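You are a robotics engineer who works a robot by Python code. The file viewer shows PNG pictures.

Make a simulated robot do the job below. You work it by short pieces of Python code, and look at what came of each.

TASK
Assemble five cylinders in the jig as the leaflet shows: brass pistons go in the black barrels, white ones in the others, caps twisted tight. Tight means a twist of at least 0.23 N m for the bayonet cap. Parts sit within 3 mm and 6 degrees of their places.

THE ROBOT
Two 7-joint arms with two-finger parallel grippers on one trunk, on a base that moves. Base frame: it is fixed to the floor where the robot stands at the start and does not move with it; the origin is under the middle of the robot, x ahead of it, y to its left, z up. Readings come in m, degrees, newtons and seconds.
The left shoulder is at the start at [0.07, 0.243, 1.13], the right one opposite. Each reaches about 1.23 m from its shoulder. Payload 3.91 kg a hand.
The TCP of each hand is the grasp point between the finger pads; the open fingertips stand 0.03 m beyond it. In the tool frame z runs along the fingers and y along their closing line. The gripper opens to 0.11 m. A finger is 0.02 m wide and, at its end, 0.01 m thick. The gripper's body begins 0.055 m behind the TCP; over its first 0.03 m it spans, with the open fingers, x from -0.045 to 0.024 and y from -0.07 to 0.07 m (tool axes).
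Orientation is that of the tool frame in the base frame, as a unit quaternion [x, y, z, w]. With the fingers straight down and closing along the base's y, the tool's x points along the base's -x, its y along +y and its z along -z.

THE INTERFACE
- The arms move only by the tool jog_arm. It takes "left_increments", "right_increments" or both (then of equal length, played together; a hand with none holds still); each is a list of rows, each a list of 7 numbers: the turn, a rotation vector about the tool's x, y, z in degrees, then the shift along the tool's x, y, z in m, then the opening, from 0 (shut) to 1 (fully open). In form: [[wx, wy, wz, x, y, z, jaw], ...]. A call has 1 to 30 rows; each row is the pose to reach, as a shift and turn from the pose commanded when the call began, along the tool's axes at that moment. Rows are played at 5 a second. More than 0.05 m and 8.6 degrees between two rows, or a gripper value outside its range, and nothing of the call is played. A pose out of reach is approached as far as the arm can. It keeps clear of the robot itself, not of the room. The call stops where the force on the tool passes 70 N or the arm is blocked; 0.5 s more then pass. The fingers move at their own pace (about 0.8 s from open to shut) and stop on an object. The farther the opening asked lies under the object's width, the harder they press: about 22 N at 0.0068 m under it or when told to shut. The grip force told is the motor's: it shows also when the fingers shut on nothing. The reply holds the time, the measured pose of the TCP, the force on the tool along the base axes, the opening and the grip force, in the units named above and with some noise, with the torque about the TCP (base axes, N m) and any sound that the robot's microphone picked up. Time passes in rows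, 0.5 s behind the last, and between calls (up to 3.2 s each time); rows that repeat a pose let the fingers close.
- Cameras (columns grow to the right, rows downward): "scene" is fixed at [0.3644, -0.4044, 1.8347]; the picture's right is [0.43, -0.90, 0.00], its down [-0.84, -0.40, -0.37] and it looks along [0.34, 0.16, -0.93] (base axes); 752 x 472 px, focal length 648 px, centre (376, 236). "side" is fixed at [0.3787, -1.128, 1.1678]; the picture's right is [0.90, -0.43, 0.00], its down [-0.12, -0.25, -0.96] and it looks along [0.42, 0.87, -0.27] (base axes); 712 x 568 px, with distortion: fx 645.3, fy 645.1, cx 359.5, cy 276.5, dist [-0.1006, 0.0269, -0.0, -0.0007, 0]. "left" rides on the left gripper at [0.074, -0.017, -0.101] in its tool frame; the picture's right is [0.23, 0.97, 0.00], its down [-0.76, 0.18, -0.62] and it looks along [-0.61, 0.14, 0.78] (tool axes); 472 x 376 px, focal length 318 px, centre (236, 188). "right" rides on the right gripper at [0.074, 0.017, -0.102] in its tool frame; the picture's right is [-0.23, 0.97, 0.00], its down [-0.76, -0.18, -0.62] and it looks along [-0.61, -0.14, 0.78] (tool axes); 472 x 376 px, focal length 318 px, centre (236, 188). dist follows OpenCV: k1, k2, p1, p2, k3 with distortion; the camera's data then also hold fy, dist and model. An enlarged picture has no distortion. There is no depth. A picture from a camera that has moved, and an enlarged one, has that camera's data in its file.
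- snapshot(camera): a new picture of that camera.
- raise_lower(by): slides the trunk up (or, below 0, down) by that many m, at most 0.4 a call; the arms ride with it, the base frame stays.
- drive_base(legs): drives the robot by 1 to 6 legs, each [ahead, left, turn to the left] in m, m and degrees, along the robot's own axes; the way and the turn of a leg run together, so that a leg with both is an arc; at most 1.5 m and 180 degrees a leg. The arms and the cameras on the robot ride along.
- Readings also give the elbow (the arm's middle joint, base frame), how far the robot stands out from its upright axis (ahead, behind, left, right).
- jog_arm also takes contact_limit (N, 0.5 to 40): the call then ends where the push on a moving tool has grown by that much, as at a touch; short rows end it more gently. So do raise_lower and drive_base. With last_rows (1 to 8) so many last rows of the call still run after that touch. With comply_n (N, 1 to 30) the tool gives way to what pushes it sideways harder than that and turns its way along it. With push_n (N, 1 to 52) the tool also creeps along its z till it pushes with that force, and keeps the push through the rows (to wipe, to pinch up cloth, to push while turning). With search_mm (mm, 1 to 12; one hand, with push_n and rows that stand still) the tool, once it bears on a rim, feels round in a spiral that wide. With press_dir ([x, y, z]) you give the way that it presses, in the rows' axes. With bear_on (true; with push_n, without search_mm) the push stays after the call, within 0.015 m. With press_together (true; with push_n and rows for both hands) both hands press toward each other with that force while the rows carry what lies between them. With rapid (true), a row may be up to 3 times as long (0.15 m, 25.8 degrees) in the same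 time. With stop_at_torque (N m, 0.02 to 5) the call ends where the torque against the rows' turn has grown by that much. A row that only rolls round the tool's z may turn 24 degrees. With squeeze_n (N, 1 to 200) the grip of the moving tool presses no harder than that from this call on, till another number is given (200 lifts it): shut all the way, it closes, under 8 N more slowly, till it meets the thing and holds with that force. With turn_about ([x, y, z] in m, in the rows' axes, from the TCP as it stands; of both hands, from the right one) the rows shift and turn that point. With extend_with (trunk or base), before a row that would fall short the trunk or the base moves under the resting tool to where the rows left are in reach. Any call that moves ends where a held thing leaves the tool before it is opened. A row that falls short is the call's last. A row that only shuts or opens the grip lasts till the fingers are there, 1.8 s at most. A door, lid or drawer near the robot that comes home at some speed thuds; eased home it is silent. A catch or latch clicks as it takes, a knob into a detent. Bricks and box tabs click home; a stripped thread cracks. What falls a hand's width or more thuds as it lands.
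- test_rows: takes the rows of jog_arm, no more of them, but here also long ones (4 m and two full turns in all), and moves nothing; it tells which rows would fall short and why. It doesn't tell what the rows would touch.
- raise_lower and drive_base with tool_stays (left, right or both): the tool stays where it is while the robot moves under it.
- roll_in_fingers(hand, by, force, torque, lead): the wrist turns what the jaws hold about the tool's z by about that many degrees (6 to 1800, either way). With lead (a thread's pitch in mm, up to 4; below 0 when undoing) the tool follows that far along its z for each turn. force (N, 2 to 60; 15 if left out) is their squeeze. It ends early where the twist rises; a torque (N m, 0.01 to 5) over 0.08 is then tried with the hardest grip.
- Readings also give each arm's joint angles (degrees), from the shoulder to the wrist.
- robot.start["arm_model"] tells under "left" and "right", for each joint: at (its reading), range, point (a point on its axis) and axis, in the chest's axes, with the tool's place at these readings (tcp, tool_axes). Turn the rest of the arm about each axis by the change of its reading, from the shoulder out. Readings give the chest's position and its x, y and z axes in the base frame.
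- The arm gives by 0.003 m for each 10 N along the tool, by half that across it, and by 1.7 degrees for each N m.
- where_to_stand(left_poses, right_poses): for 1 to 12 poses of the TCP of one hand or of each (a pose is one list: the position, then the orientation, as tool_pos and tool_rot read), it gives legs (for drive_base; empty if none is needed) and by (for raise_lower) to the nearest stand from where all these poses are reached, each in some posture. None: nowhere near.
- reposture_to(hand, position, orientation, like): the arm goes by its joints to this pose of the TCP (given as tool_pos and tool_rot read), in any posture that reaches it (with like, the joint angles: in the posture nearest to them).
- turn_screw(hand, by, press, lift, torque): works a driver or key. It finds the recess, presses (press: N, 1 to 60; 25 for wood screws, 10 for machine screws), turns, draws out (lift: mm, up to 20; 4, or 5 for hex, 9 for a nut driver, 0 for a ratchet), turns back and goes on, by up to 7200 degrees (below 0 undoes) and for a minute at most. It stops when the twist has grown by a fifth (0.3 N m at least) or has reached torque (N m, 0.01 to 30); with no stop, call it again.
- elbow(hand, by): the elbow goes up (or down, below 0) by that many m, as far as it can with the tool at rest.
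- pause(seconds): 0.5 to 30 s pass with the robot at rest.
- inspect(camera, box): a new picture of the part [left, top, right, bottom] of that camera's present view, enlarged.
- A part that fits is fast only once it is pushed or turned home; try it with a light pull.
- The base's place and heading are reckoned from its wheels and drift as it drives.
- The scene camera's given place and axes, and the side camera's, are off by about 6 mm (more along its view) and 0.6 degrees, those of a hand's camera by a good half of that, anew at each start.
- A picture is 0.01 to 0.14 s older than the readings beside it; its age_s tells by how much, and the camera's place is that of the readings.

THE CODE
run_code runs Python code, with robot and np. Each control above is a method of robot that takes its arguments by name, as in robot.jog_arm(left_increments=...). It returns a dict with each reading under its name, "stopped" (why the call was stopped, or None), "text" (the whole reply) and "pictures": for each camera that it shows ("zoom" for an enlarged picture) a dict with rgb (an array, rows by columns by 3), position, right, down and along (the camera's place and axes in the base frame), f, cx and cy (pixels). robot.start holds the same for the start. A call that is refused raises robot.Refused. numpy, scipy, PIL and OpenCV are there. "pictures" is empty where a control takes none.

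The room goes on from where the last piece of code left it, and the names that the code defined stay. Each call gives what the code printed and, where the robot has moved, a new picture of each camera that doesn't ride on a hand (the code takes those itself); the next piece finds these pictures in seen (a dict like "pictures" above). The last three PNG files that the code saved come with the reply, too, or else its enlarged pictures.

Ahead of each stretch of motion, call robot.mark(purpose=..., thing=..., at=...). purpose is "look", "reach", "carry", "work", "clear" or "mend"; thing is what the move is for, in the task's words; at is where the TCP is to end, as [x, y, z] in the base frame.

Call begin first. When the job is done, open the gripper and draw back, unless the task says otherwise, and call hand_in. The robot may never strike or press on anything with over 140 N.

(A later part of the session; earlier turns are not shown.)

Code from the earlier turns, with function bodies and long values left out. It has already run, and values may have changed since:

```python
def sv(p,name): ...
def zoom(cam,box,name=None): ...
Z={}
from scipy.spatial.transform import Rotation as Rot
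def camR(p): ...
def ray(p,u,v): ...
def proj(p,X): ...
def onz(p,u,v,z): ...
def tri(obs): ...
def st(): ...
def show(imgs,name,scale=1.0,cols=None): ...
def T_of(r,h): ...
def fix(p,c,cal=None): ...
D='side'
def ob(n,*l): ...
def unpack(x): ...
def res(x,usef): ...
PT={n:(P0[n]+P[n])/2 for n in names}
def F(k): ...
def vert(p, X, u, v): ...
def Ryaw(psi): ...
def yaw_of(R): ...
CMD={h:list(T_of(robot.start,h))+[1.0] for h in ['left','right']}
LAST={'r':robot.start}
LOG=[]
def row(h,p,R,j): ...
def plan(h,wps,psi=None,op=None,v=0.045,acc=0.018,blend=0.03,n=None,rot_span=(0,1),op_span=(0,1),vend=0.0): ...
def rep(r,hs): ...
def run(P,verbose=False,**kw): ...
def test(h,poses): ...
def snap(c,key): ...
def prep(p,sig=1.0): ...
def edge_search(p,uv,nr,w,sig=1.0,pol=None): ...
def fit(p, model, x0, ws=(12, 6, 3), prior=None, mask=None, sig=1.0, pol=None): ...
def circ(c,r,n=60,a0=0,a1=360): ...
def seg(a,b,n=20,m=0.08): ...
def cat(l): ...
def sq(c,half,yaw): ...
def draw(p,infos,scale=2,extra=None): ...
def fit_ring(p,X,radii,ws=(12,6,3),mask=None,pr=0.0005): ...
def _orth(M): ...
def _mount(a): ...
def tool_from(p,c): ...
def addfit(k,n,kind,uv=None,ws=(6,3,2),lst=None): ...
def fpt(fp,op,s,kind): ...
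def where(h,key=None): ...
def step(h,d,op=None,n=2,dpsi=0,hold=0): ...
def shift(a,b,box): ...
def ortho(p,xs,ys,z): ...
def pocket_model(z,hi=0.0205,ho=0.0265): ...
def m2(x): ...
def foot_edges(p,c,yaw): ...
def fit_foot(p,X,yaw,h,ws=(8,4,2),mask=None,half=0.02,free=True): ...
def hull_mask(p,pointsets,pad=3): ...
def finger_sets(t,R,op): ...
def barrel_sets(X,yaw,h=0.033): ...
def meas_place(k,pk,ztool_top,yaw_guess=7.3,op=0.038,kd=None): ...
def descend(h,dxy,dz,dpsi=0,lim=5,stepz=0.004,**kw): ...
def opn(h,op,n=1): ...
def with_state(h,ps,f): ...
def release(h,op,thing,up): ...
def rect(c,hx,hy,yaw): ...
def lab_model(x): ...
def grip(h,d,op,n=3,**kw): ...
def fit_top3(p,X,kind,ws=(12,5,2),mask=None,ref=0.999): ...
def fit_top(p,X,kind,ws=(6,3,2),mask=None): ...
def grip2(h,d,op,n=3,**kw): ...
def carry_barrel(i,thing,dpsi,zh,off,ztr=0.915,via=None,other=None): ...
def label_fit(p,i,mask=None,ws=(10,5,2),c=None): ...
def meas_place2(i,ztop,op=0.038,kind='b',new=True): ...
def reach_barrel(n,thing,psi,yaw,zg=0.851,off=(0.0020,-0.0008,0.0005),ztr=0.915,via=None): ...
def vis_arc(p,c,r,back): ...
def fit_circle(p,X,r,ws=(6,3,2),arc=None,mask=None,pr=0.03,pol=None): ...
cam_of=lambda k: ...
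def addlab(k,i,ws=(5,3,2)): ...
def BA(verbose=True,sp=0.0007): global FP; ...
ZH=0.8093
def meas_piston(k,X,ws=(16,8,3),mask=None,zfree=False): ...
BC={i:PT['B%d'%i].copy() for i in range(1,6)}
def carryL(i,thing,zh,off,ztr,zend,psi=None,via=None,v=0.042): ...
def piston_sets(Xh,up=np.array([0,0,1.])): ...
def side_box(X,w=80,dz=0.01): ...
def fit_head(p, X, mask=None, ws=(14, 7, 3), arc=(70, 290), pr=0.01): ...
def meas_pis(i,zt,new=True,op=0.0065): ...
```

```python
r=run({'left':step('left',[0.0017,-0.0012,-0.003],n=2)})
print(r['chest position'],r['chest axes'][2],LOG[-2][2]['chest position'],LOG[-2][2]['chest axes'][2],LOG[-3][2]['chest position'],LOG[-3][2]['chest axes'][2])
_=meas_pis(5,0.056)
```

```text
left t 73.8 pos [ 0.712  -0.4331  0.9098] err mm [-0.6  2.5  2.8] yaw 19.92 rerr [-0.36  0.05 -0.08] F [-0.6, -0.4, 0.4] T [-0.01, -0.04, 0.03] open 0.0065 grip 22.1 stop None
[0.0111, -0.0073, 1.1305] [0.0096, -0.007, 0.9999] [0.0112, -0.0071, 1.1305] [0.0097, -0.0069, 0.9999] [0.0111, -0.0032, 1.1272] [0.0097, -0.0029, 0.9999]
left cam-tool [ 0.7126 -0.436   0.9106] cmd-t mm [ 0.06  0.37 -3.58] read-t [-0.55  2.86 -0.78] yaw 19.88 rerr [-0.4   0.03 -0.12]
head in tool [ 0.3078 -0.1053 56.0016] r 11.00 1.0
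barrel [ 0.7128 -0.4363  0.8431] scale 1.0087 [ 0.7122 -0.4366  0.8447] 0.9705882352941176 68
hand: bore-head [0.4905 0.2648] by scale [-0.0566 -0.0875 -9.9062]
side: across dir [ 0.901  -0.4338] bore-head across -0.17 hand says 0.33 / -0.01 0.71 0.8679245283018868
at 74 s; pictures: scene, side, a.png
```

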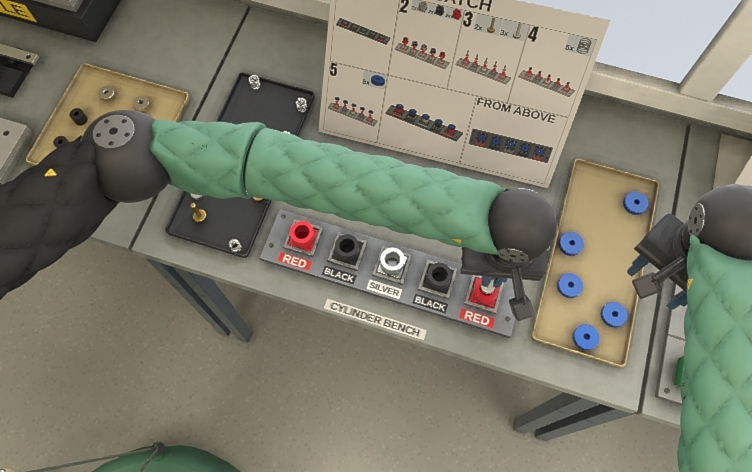

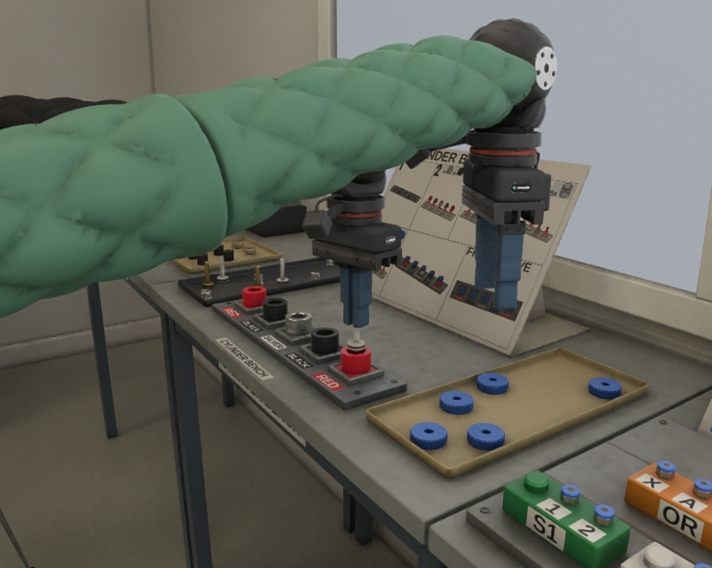

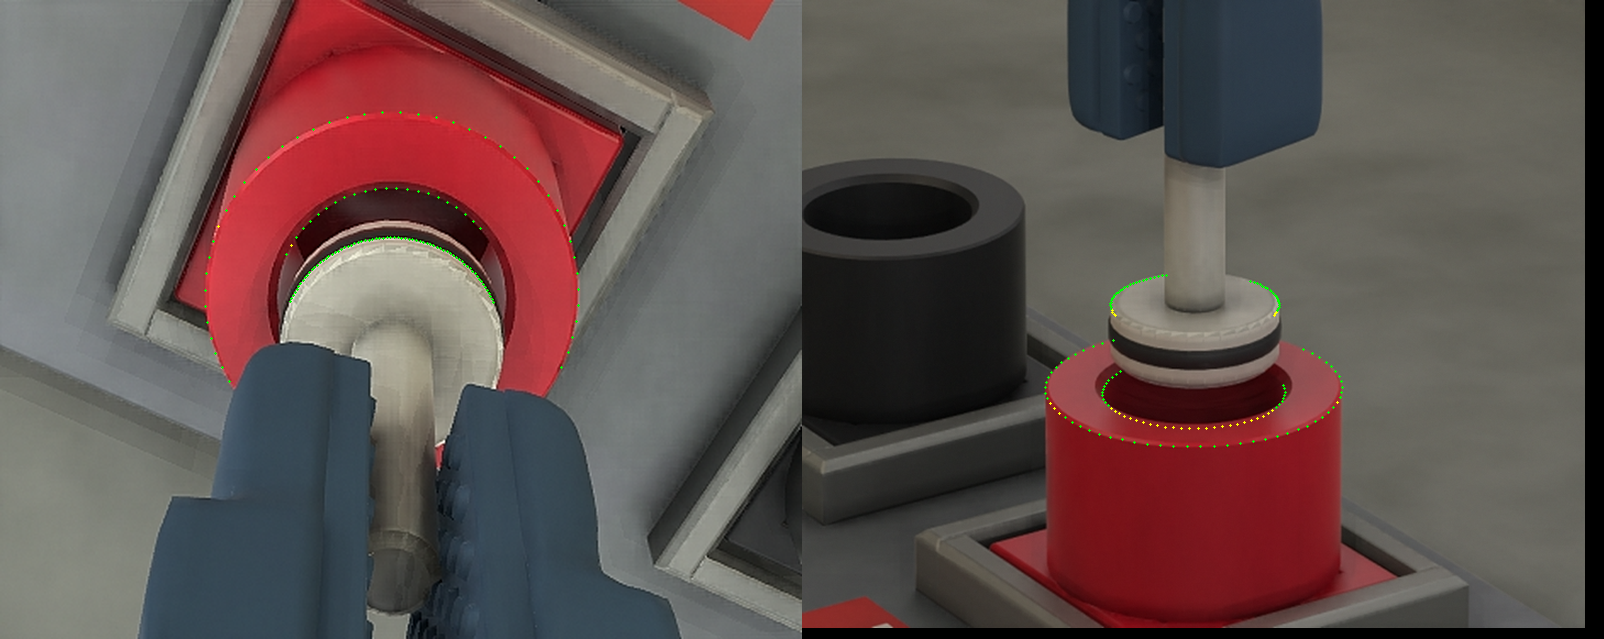

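```python
def run(P,verbose=False,**kw):
    n=max(len(v) for v in P.values()); a={}
    for h,ps in P.items():
        ps=ps+[ps[-1]]*(n-len(ps)); a[h+'_increments']=[row(h,*q) for q in ps]
    r=robot.jog_arm(**a,**kw); LAST['r']=r
    for h,ps in P.items():
        CMD[h]=[np.array(ps[-1][0]),ps[-1][1],ps[-1][2]]
    rep(r,P.keys()); LOG.append((r['time_s'],{h:[np.copy(x) for x in CMD[h]] for h in P},{k:v for k,v in r.items() if k!='pictures'}))
    known=('time_s','left_','right_','trunk','robot x','stands','chest','right joints','left joints')
    extra=[l for l in r['text'].split('\n') if not l.startswith(known) and l!=r['stopped']]
    if verbose: print(r['text'])
    elif extra: print('EXTRA:',extra)
    return r
r=descend('left',[0.0,0.0],-0.035,lim=8,stepz=0.0045)
where('left','lA'); Z['lB']=zoom('left',[160,70,320,210]); Z['dA']=zoom('side',side_box(BC[5])); show([Z['lB'],Z['dA']],'a.png',1.2)
```

```text
left t 75.7 pos [ 0.7123 -0.4358  0.8782] err mm [-0.3 -0.2  6.2] yaw 19.92 rerr [-0.27  0.19 -0.08] F [-1.0, 1.6, 3.5] T [0.07, 0.04, -0.03] open 0.0065 grip 22.2 stop None
went down mm 31.600000000000072
left cam-tool [ 0.7108 -0.4357  0.8776] cmd-t mm [ 1.82  0.06 -5.61] read-t [ 1.5  -0.14  0.59] yaw 19.81 rerr [-0.36  0.03 -0.19]
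at 76 s; pictures: scene, side, a.png
```

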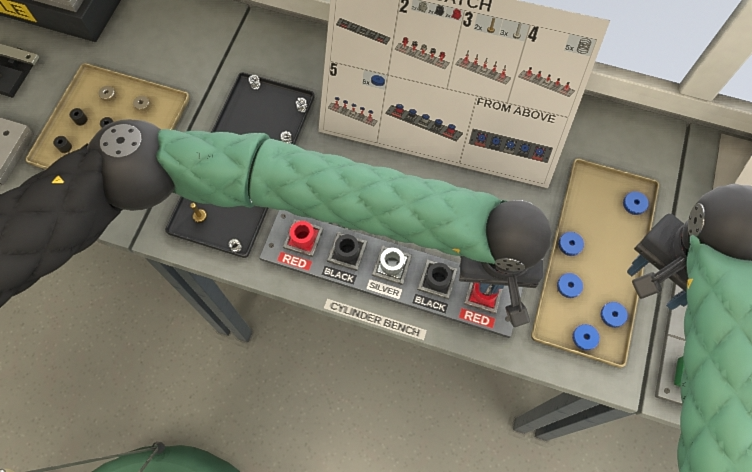

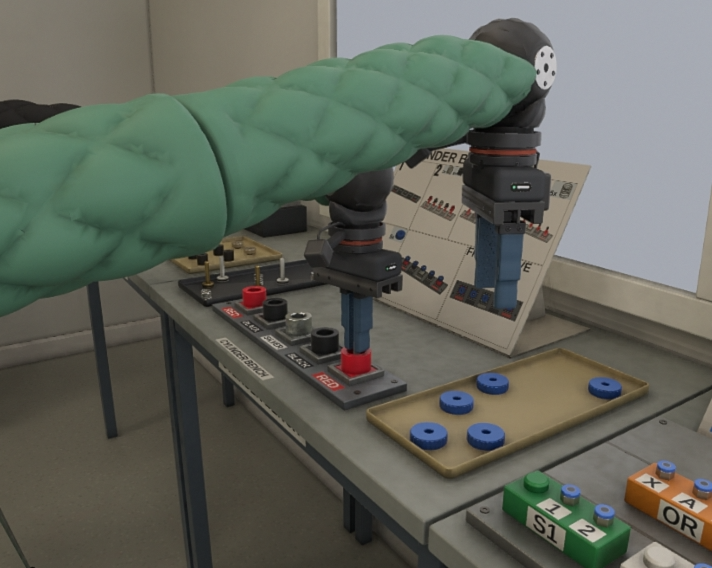

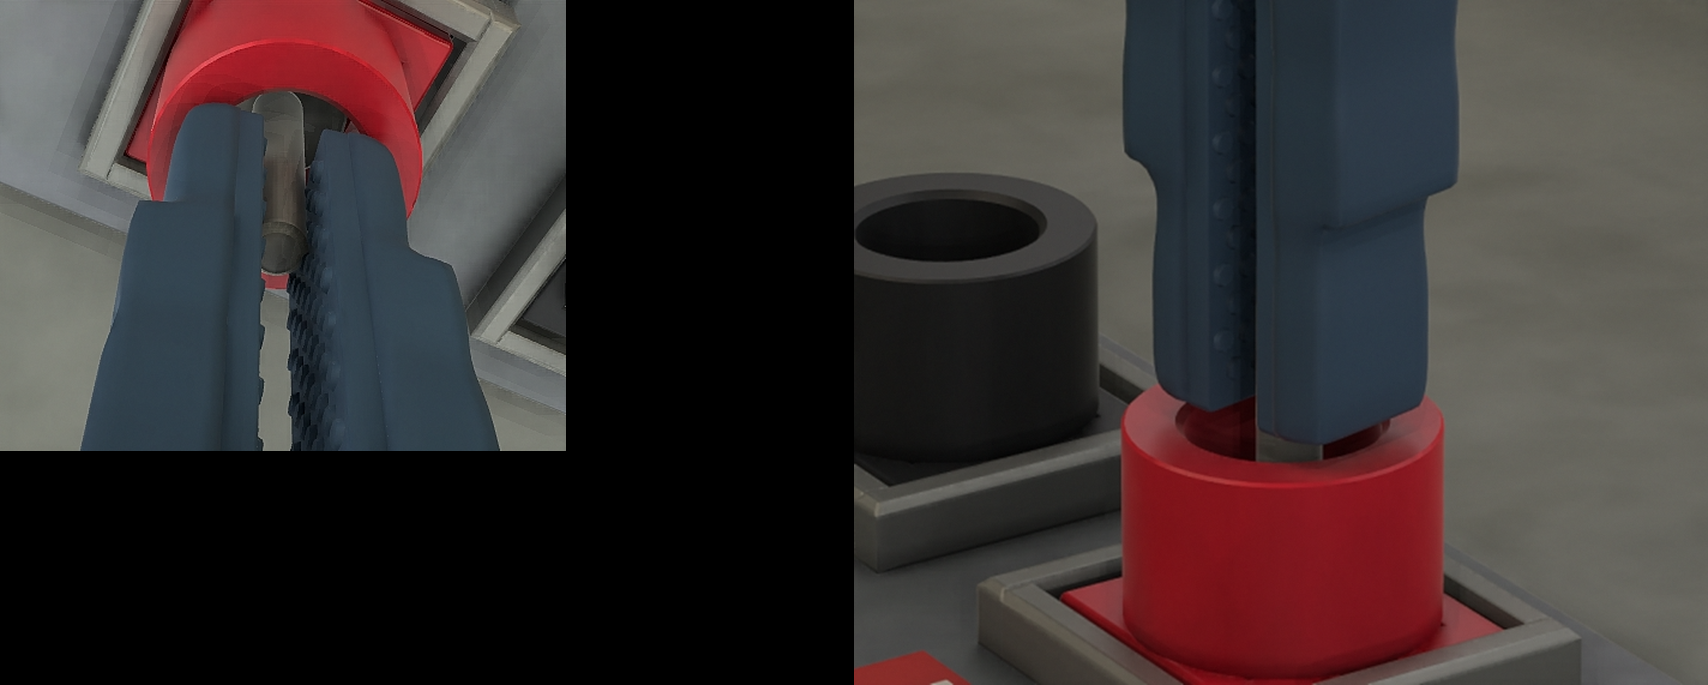

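```python
def reach_pis(n,thing,psi=20,zg=0.868,off=(0.0,0.001,-0.001),ztr=0.918):
    X=PT[n]; robot.mark(purpose='reach',thing=thing,at=[float(X[0]),float(X[1]),zg])
    c=CMD['left'][0]; tg=np.r_[X[:2],zg]+np.array(off)
    r=run({'left':plan('left',[[c[0],c[1],ztr],[tg[0],tg[1],ztr],tg],psi=psi,op=0.026,v=0.042,acc=0.012,blend=0.022,rot_span=(0.15,0.8))})
    t,R=where('left','lA'); Z['lB']=zoom('left',[170,70,310,182]); p=F('lB')
    Xh,rh,I=fit_circle(p,np.r_[X[:2],ZH],0.01122,ws=(20,8,3),arc=(35,325),mask=hull_mask(p,finger_sets(t,R,0.026))); print(Xh,'r %.2f'%(rh*1000),I['frac'],'in tool',R.T@(Xh-t)*1000,'world',(Xh-t)*1000)
    show([draw(p,[I],1.5)],'a.png'); return Xh-t
release('left',0.026,'white piston',0.0)
dv=reach_pis('pB2','brass piston')
Z['dA']=zoom('side',side_box(BC[5])); sv(Z['dA'],'b.png')
```

```text
left t 76.7 pos [ 0.7125 -0.4357  0.8783] err mm [-0.1 -0.1  6.3] yaw 19.92 rerr [-0.27  0.19 -0.08] F [-0.5, 0.5, 0.7] T [-0.01, 0.01, -0.01] open 0.0257 grip 0.1 stop None
left t 80.3 pos [ 0.7104 -0.0151  0.8705] err mm [0.7 0.6 3.5] yaw 19.92 rerr [-0.36  0.05 -0.08] F [0.0, -0.3, 1.0] T [0.01, 0.01, 0.0] open 0.0257 grip 0.0 stop None
left cam-tool [ 0.7108 -0.0171  0.8696] cmd-t mm [-1.15  1.47 -2.61] read-t [-0.44  2.04  0.89] yaw 19.90 rerr [-0.41  0.09 -0.1 ]
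[ 0.711  -0.0173  0.8093] r 10.94 0.8611111111111112 in tool [-0.2995  0.1842 60.3118] world [  0.126   -0.1524 -60.3125]
at 80 s; pictures: scene, side, a.png, b.png
```

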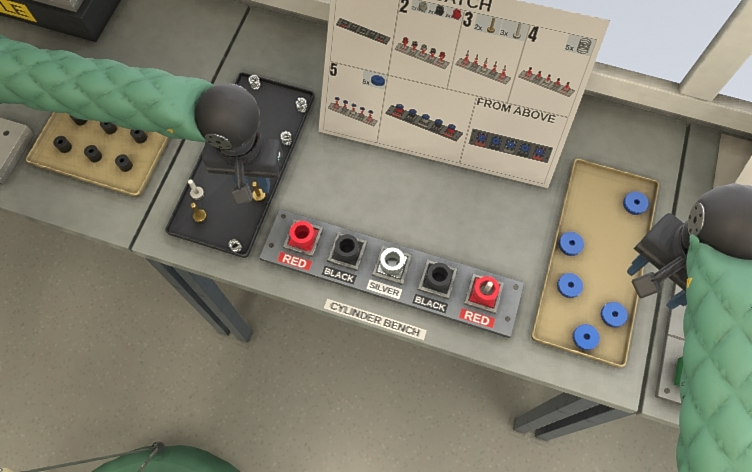

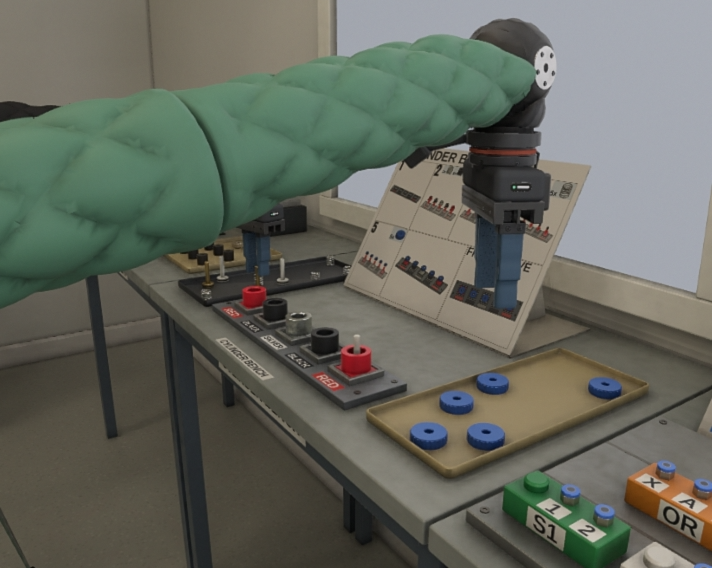

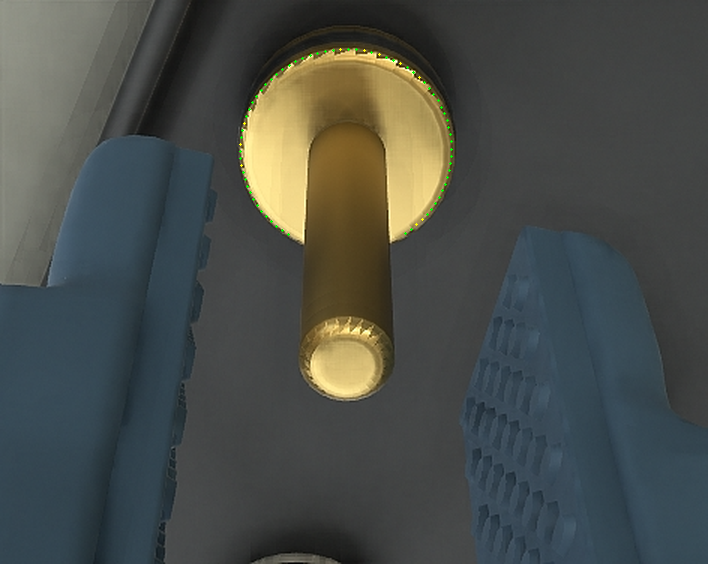

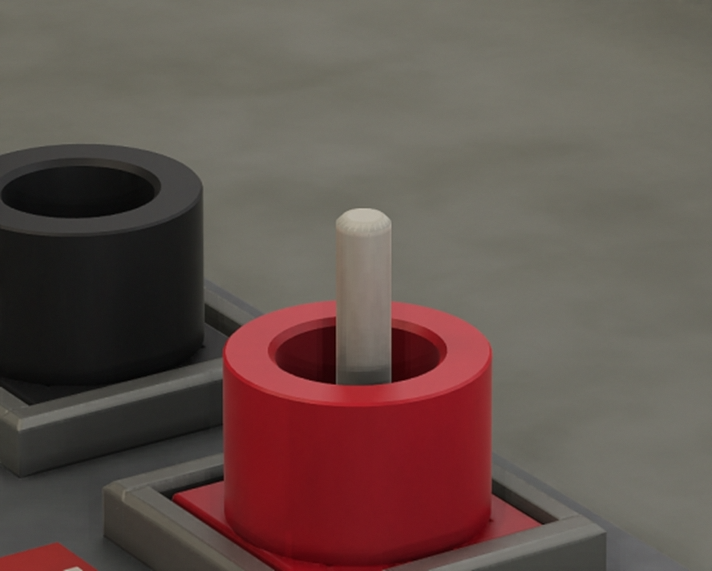

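```python
r=grip2('left',[0,0,-0.002],0.0,n=3)
r=carryL(4,'brass piston',0.9085,[0.0016,0.0,0.0],0.935,0.880)
_=meas_pis(4,0.0575)
```

```text
left t 81.6 pos [ 0.711  -0.0152  0.8683] err mm [1.3 0.5 3.3] yaw 19.81 rerr [-0.13  0.09 -0.19] F [-0.1, 0.1, 1.2] T [0.02, -0.03, -0.03] open 0.0067 grip 22.0 stop None
left t 84.9 pos [ 0.6989 -0.3582  0.9107] err mm [-2.3  0.   2.2] yaw 19.81 rerr [-0.13  0.09 -0.19] F [0.0, 0.2, -0.4] T [0.0, -0.01, 0.0] open 0.0067 grip 22.1 stop None
left cam-tool [ 0.6989 -0.3592  0.9108] cmd-t mm [ 2.35  1.01 -2.29] read-t [ 0.    1.03 -0.09] yaw 19.80 rerr [-0.28  0.1  -0.2 ]
head in tool [-0.8051 -0.2404 57.4984] r 11.89 0.7222222222222222
barrel [ 0.7008 -0.3579  0.8431] scale 1.0007 [ 0.7007 -0.358   0.8434] 0.7674418604651163 43
hand: bore-head [1.129  1.5265] by scale [ 1.03    1.4615 -9.9406]
side: across dir [ 0.9223 -0.3866] bore-head across 0.83 hand says 0.45 / 0.38 0.6875 1.0
at 85 s; pictures: scene, side, a.png
```

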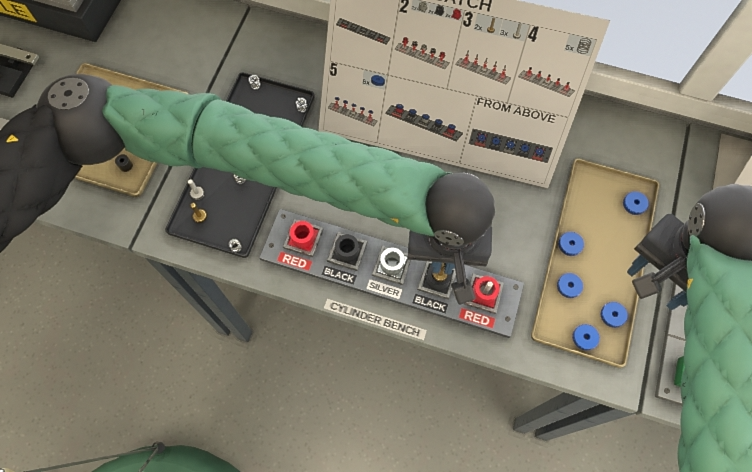

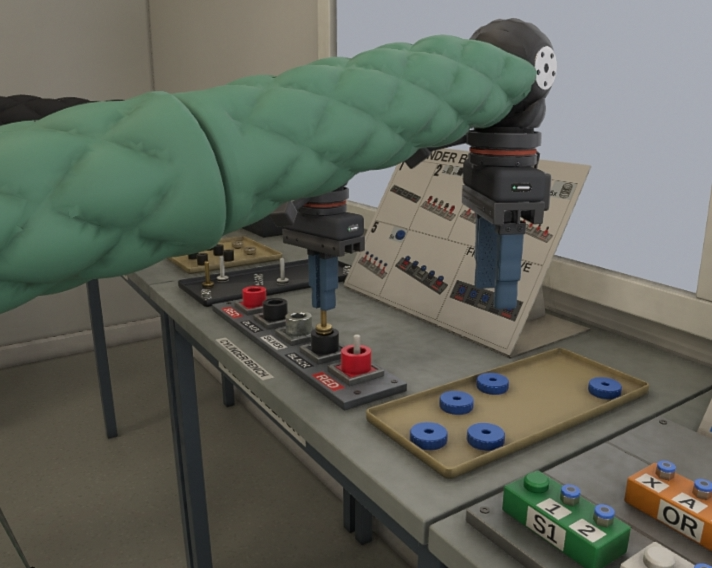

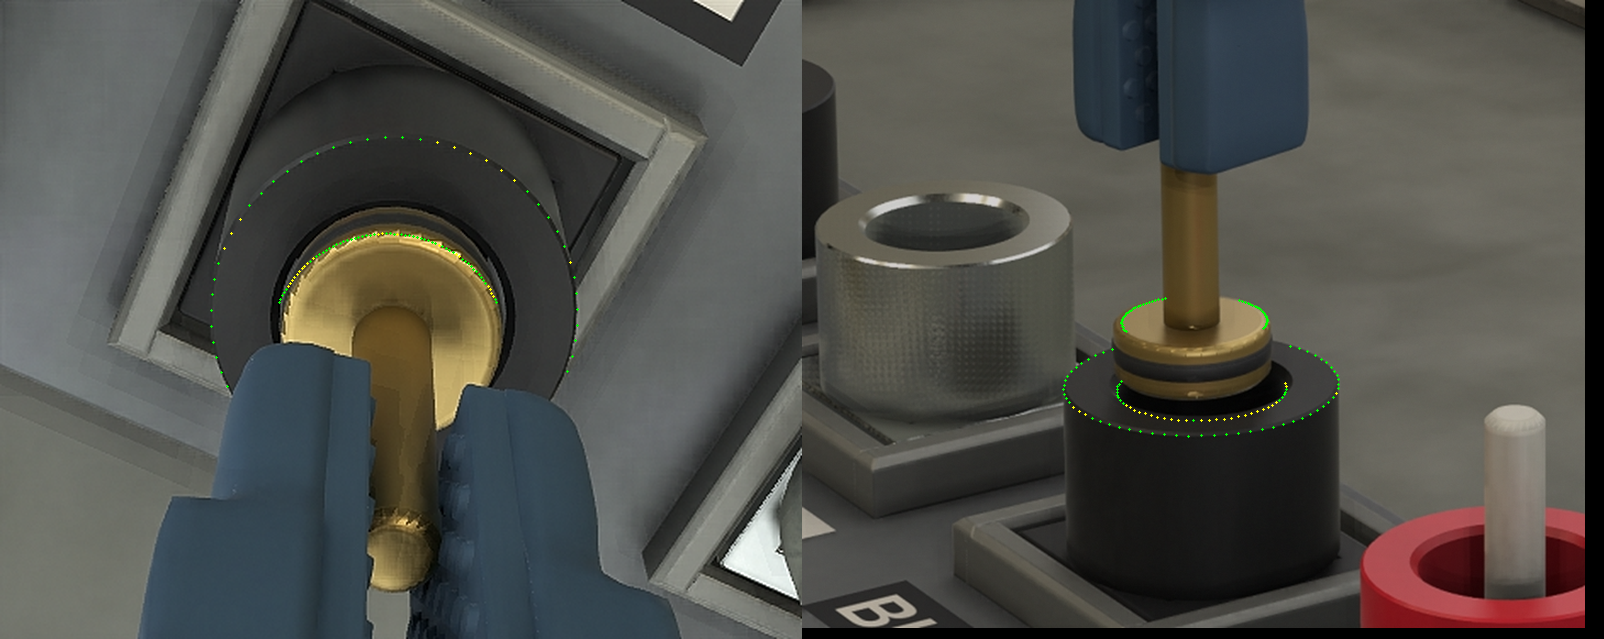

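```python
def descend(h,dxy,dz,dpsi=0,lim=5,stepz=0.004,lead=None,**kw):
    p0,R,j=CMD[h]; n=int(np.ceil(abs(dz)/stepz)); R1=Rot.from_euler('z',dpsi,degrees=True).as_matrix()@R
    zs=[dz*(k+1)/n for k in range(n)]
    if lead is not None: zs=list(lead)+[z for z in zs if z<lead[-1]-0.001]
    ps=[(p0+np.r_[dxy,z],R1,j) for z in zs]
    e0=T_of(LAST['r'],h)[0]-p0; z0=T_of(LAST['r'],h)[0][2]
    r=run({h:ps},contact_limit=lim,**kw)
    print('went down mm',(z0-r[h+'_tool_pos'][2])*1000)
    if r['stopped']:
        CMD[h][0]=np.r_[CMD[h][0][:2],r[h+'_tool_pos'][2]-e0[2]]
    return r
r=descend('left',[0.0017,0.0015],-0.034,lim=8,stepz=0.0045,lead=[-0.0002,-0.0015])
where('left','lA'); Z['lB']=zoom('left',[160,70,320,210]); Z['dA']=zoom('side',side_box(BC[4])); show([Z['lB'],Z['dA']],'a.png',1.2)
```

```text
left t 87.3 pos [ 0.7009 -0.3579  0.8811] err mm [-2.  -1.2  6.6] yaw 19.81 rerr [-0.13  0.09 -0.19] F [-0.3, 0.0, 2.1] T [0.0, 0.05, 0.0] open 0.0067 grip 21.7 stop None
went down mm 29.59999999999996
left cam-tool [ 0.701  -0.3586  0.8782] cmd-t mm [ 1.96  1.85 -3.68] read-t [-0.08  0.68  2.92] yaw 19.79 rerr [-0.19  0.17 -0.21]
at 87 s; pictures: scene, side, a.png
```

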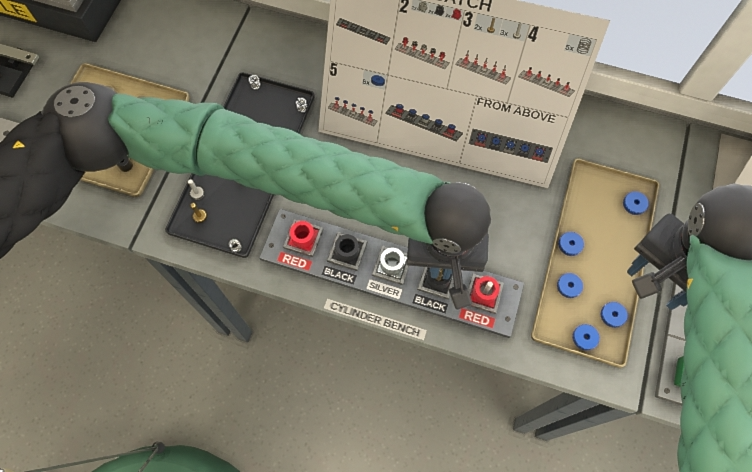

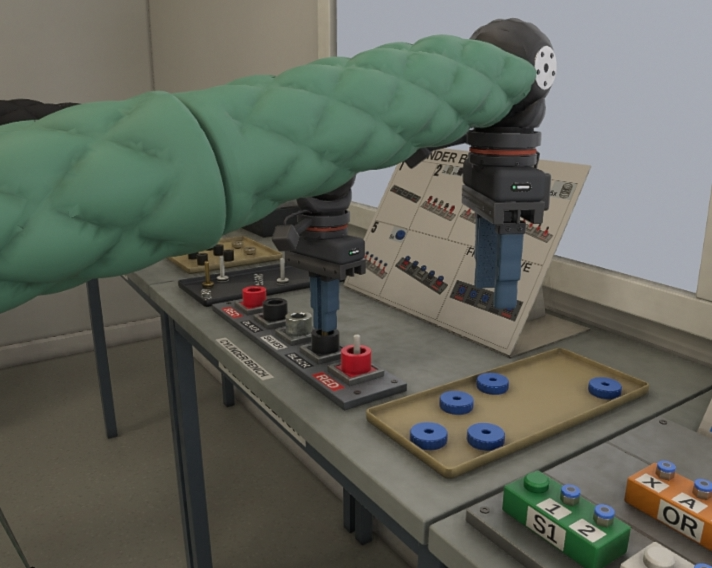

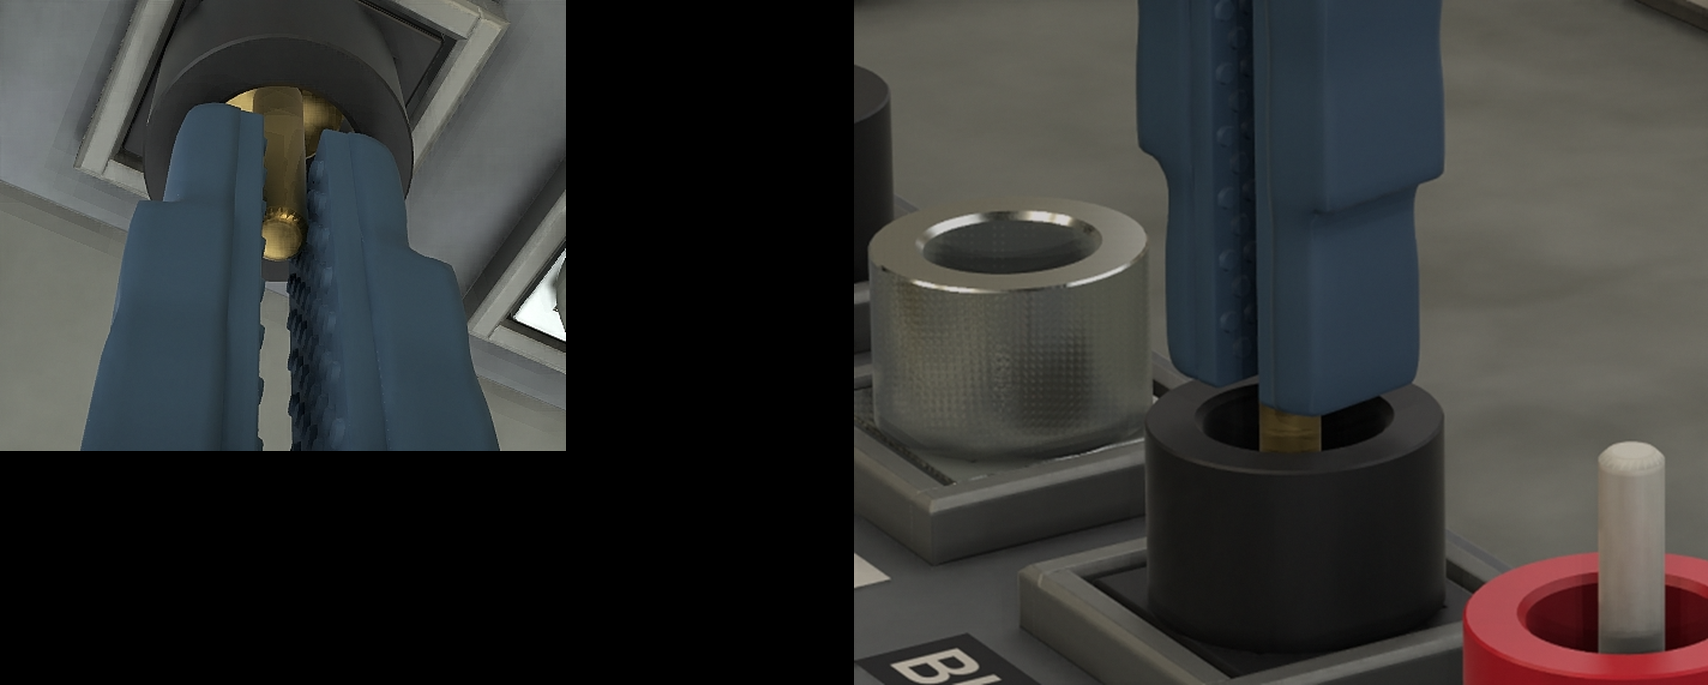

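```python
release('left',0.026,'brass piston',0.0)
dv=reach_pis('pW2','white piston',off=(0.0,0.001,-0.003))
Z['dA']=zoom('side',[290,300,390,380]); sv(Z['dA'],'b.png')
```

```text
left t 88.1 pos [ 0.701  -0.3573  0.8795] err mm [-1.9 -0.6  5. ] yaw 19.81 rerr [-0.04  0.23 -0.19] F [0.4, 0.5, -0.8] T [-0.04, 0.02, -0.02] open 0.0257 grip 0.0 stop None
left t 91.5 pos [0.7689 0.0153 0.8687] err mm [-0.3 -0.3  3.7] yaw 19.81 rerr [-0.04  0.23 -0.19] F [-0.5, 0.2, 0.1] T [0.03, -0.03, -0.01] open 0.0257 grip 0.1 stop None
left cam-tool [0.7685 0.0146 0.8673] cmd-t mm [ 0.7   0.95 -2.34] read-t [0.38 0.68 1.36] yaw 19.92 rerr [-0.16  0.31 -0.08]
[0.7696 0.0147 0.8093] r 11.27 0.9583333333333334 in tool [-1.418  -0.24   58.0309] world [  1.0968   0.0969 -58.0383]
at 92 s; pictures: scene, side, a.png, b.png
```

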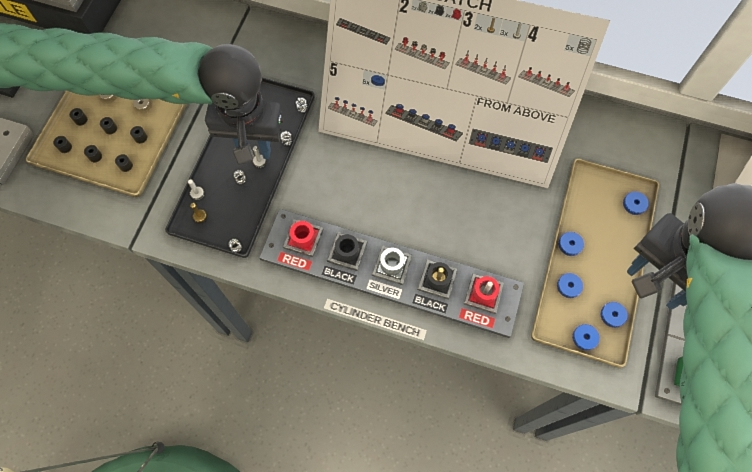

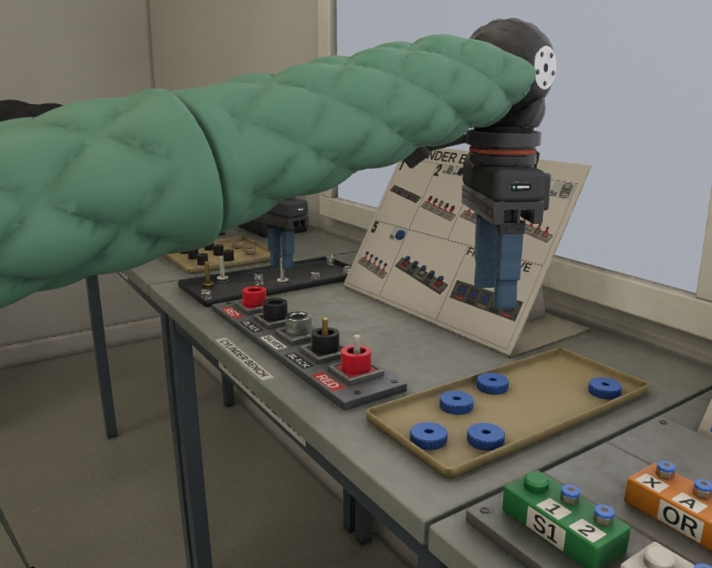

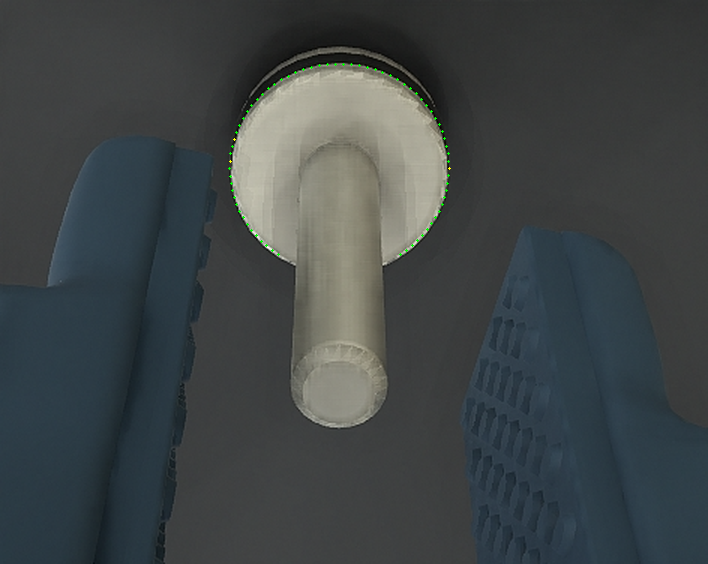

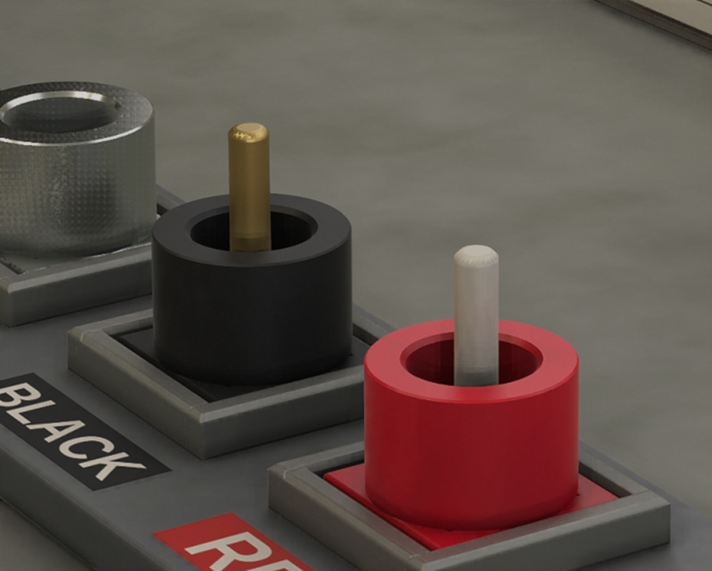

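```python
r=grip2('left',[0,0,0],0.0,n=3)
r=carryL(3,'white piston',0.910,[0.0015,0.0007,0.0],0.935,0.880)
_=meas_pis(3,0.0575)
```

```text
left t 92.5 pos [0.7678 0.0143 0.8683] err mm [-1.4 -1.3  3.3] yaw 19.92 rerr [ 0.23  0.04 -0.08] F [-1.1, 0.4, 0.6] T [-0.02, -0.01, 0.02] open 0.0068 grip 21.7 stop None
left t 95.6 pos [ 0.6915 -0.2782  0.9139] err mm [-0.7  0.5  3.9] yaw 19.92 rerr [-0.09 -0.13 -0.08] F [0.5, -0.4, -0.2] T [0.0, -0.02, 0.02] open 0.0068 grip 21.9 stop None
left cam-tool [ 0.6911 -0.2796  0.9116] cmd-t mm [ 1.06  0.92 -1.59] read-t [0.37 1.44 2.31] yaw 19.84 rerr [-0.14 -0.17 -0.16]
head in tool [-0.4072 -0.0365 57.5009] r 11.00 1.0
barrel [ 0.691  -0.2803  0.8431] scale 0.9960 [ 0.6914 -0.2801  0.8421] 0.9156626506024096 83
hand: bore-head [-0.6752 -0.6552] by scale [ -0.3312  -0.4335 -12.0255]
side: across dir [ 0.9379 -0.3469] bore-head across -0.61 hand says -0.41 / -0.16 0.9278350515463918 0.9272727272727272
at 96 s; pictures: scene, side, a.png
```

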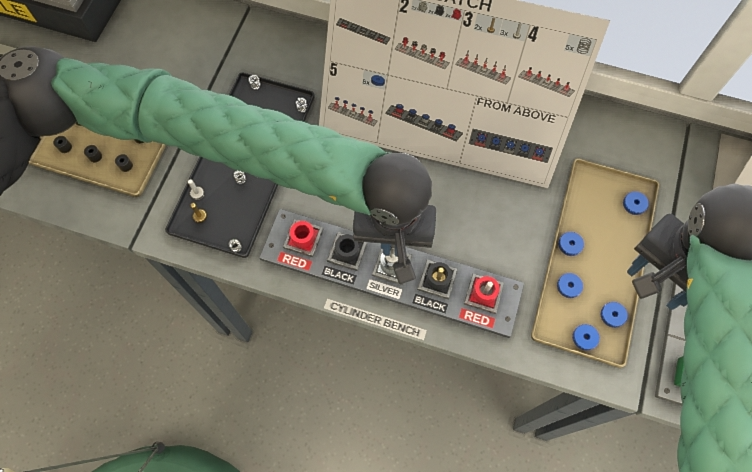

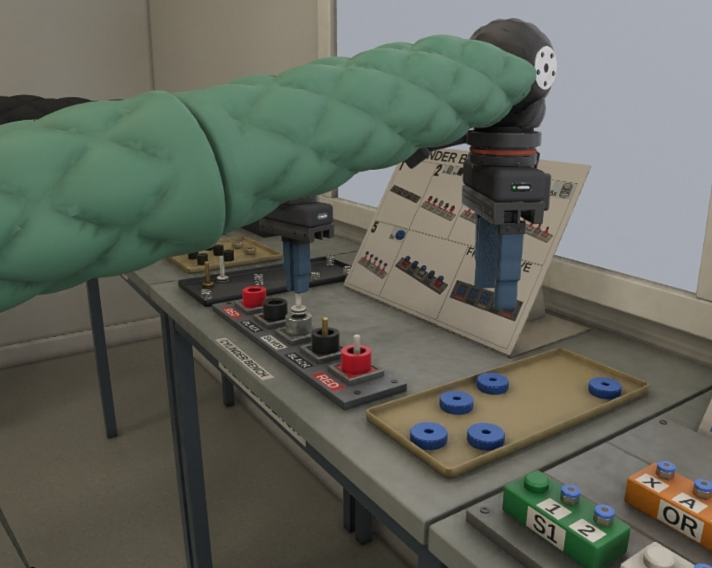

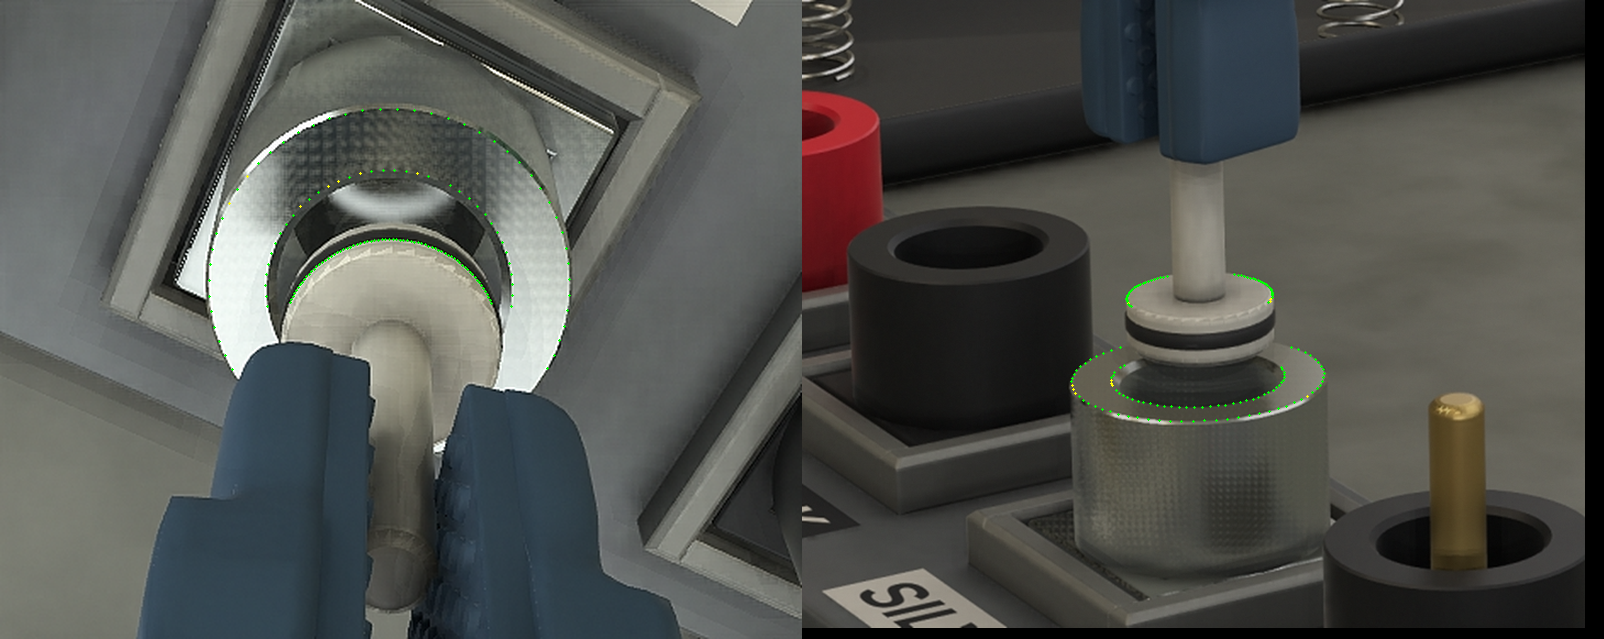

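```python
r=descend('left',[-0.0005,-0.0002],-0.036,lim=8,stepz=0.0045)
where('left','lA'); Z['lB']=zoom('left',[160,70,320,210]); Z['dA']=zoom('side',side_box(BC[3])); show([Z['lB'],Z['dA']],'a.png',1.2)
```

```text
left t 97.7 pos [ 0.6899 -0.2794  0.8794] err mm [-1.8 -0.5  5.4] yaw 19.92 rerr [-0.09 -0.13 -0.08] F [0.3, 0.6, 0.1] T [0.04, 0.0, 0.02] open 0.0068 grip 21.9 stop None
went down mm 34.500000000000085
left cam-tool [ 0.6897 -0.282   0.8788] cmd-t mm [ 1.96  3.07 -4.78] read-t [0.17 2.59 0.62] yaw 19.89 rerr [-0.14 -0.08 -0.11]
at 98 s; pictures: scene, side, a.png
```

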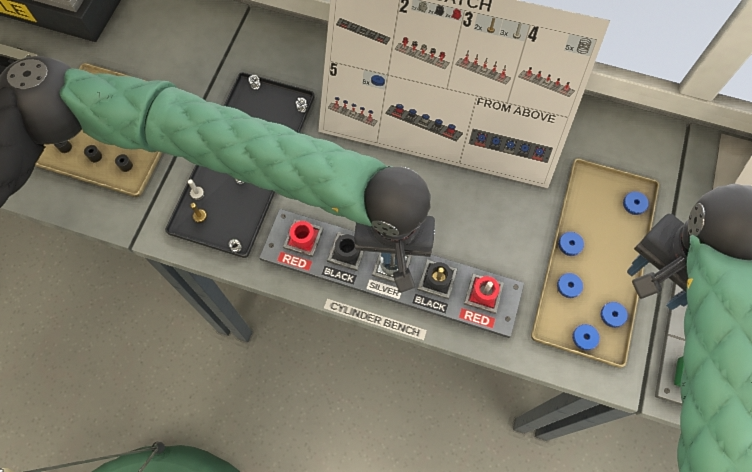

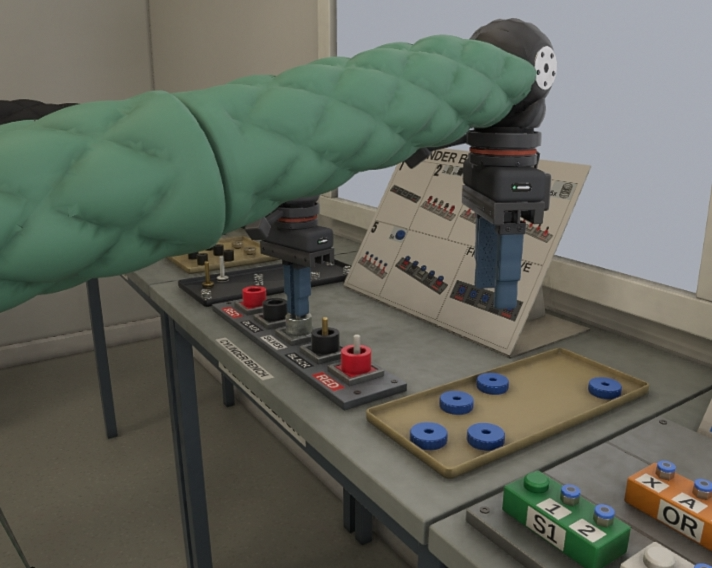

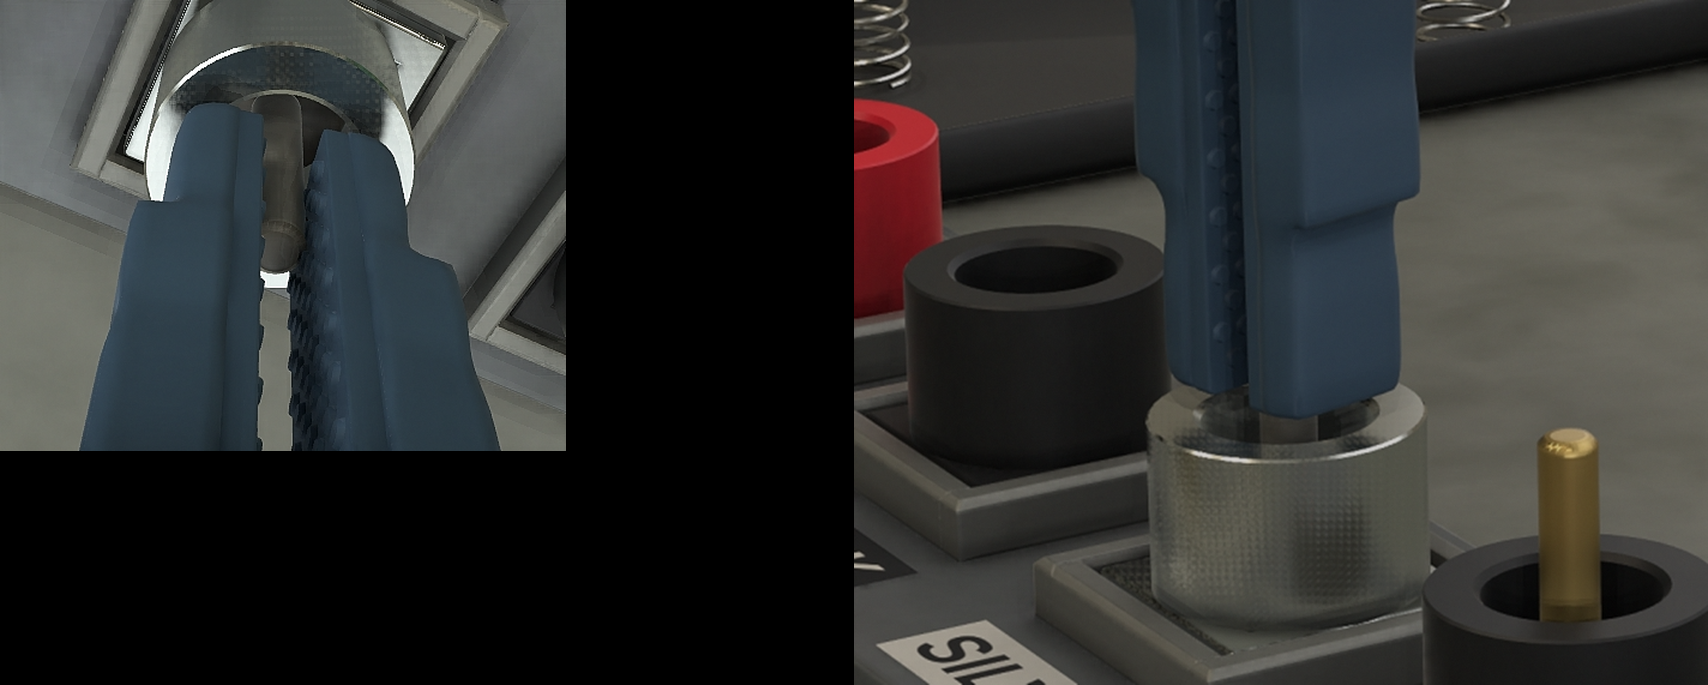

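```python
release('left',0.026,'white piston',0.0)
dv=reach_pis('pB1','brass piston',off=(0.0003,0.001,-0.003))
Z['dA']=zoom('side',[270,285,390,381]); sv(Z['dA'],'b.png')
```

```text
left t 98.2 pos [ 0.6903 -0.2794  0.8778] err mm [-1.4 -0.5  3.8] yaw 19.81 rerr [ 0.    0.   -0.19] F [-0.6, -0.2, 0.1] T [0.03, 0.04, 0.0] open 0.0257 grip 0.0 stop None
left t 101.5 pos [0.6329 0.0579 0.8687] err mm [0.3 1.1 3.7] yaw 19.81 rerr [-0.11 -0.02 -0.19] F [-0.2, 0.1, -0.4] T [-0.02, 0.01, 0.01] open 0.0257 grip 0.0 stop None
left cam-tool [0.6329 0.0558 0.8671] cmd-t mm [-0.29  0.97 -2.1 ] read-t [-0.03  2.09  1.6 ] yaw 19.95 rerr [-0.01 -0.1  -0.05]
[0.6327 0.0548 0.8093] r 10.94 0.8055555555555556 in tool [ 0.6493 -0.8033 57.7994] world [ -0.2379  -0.9891 -57.7997]
at 101 s; pictures: scene, side, a.png, b.png
```

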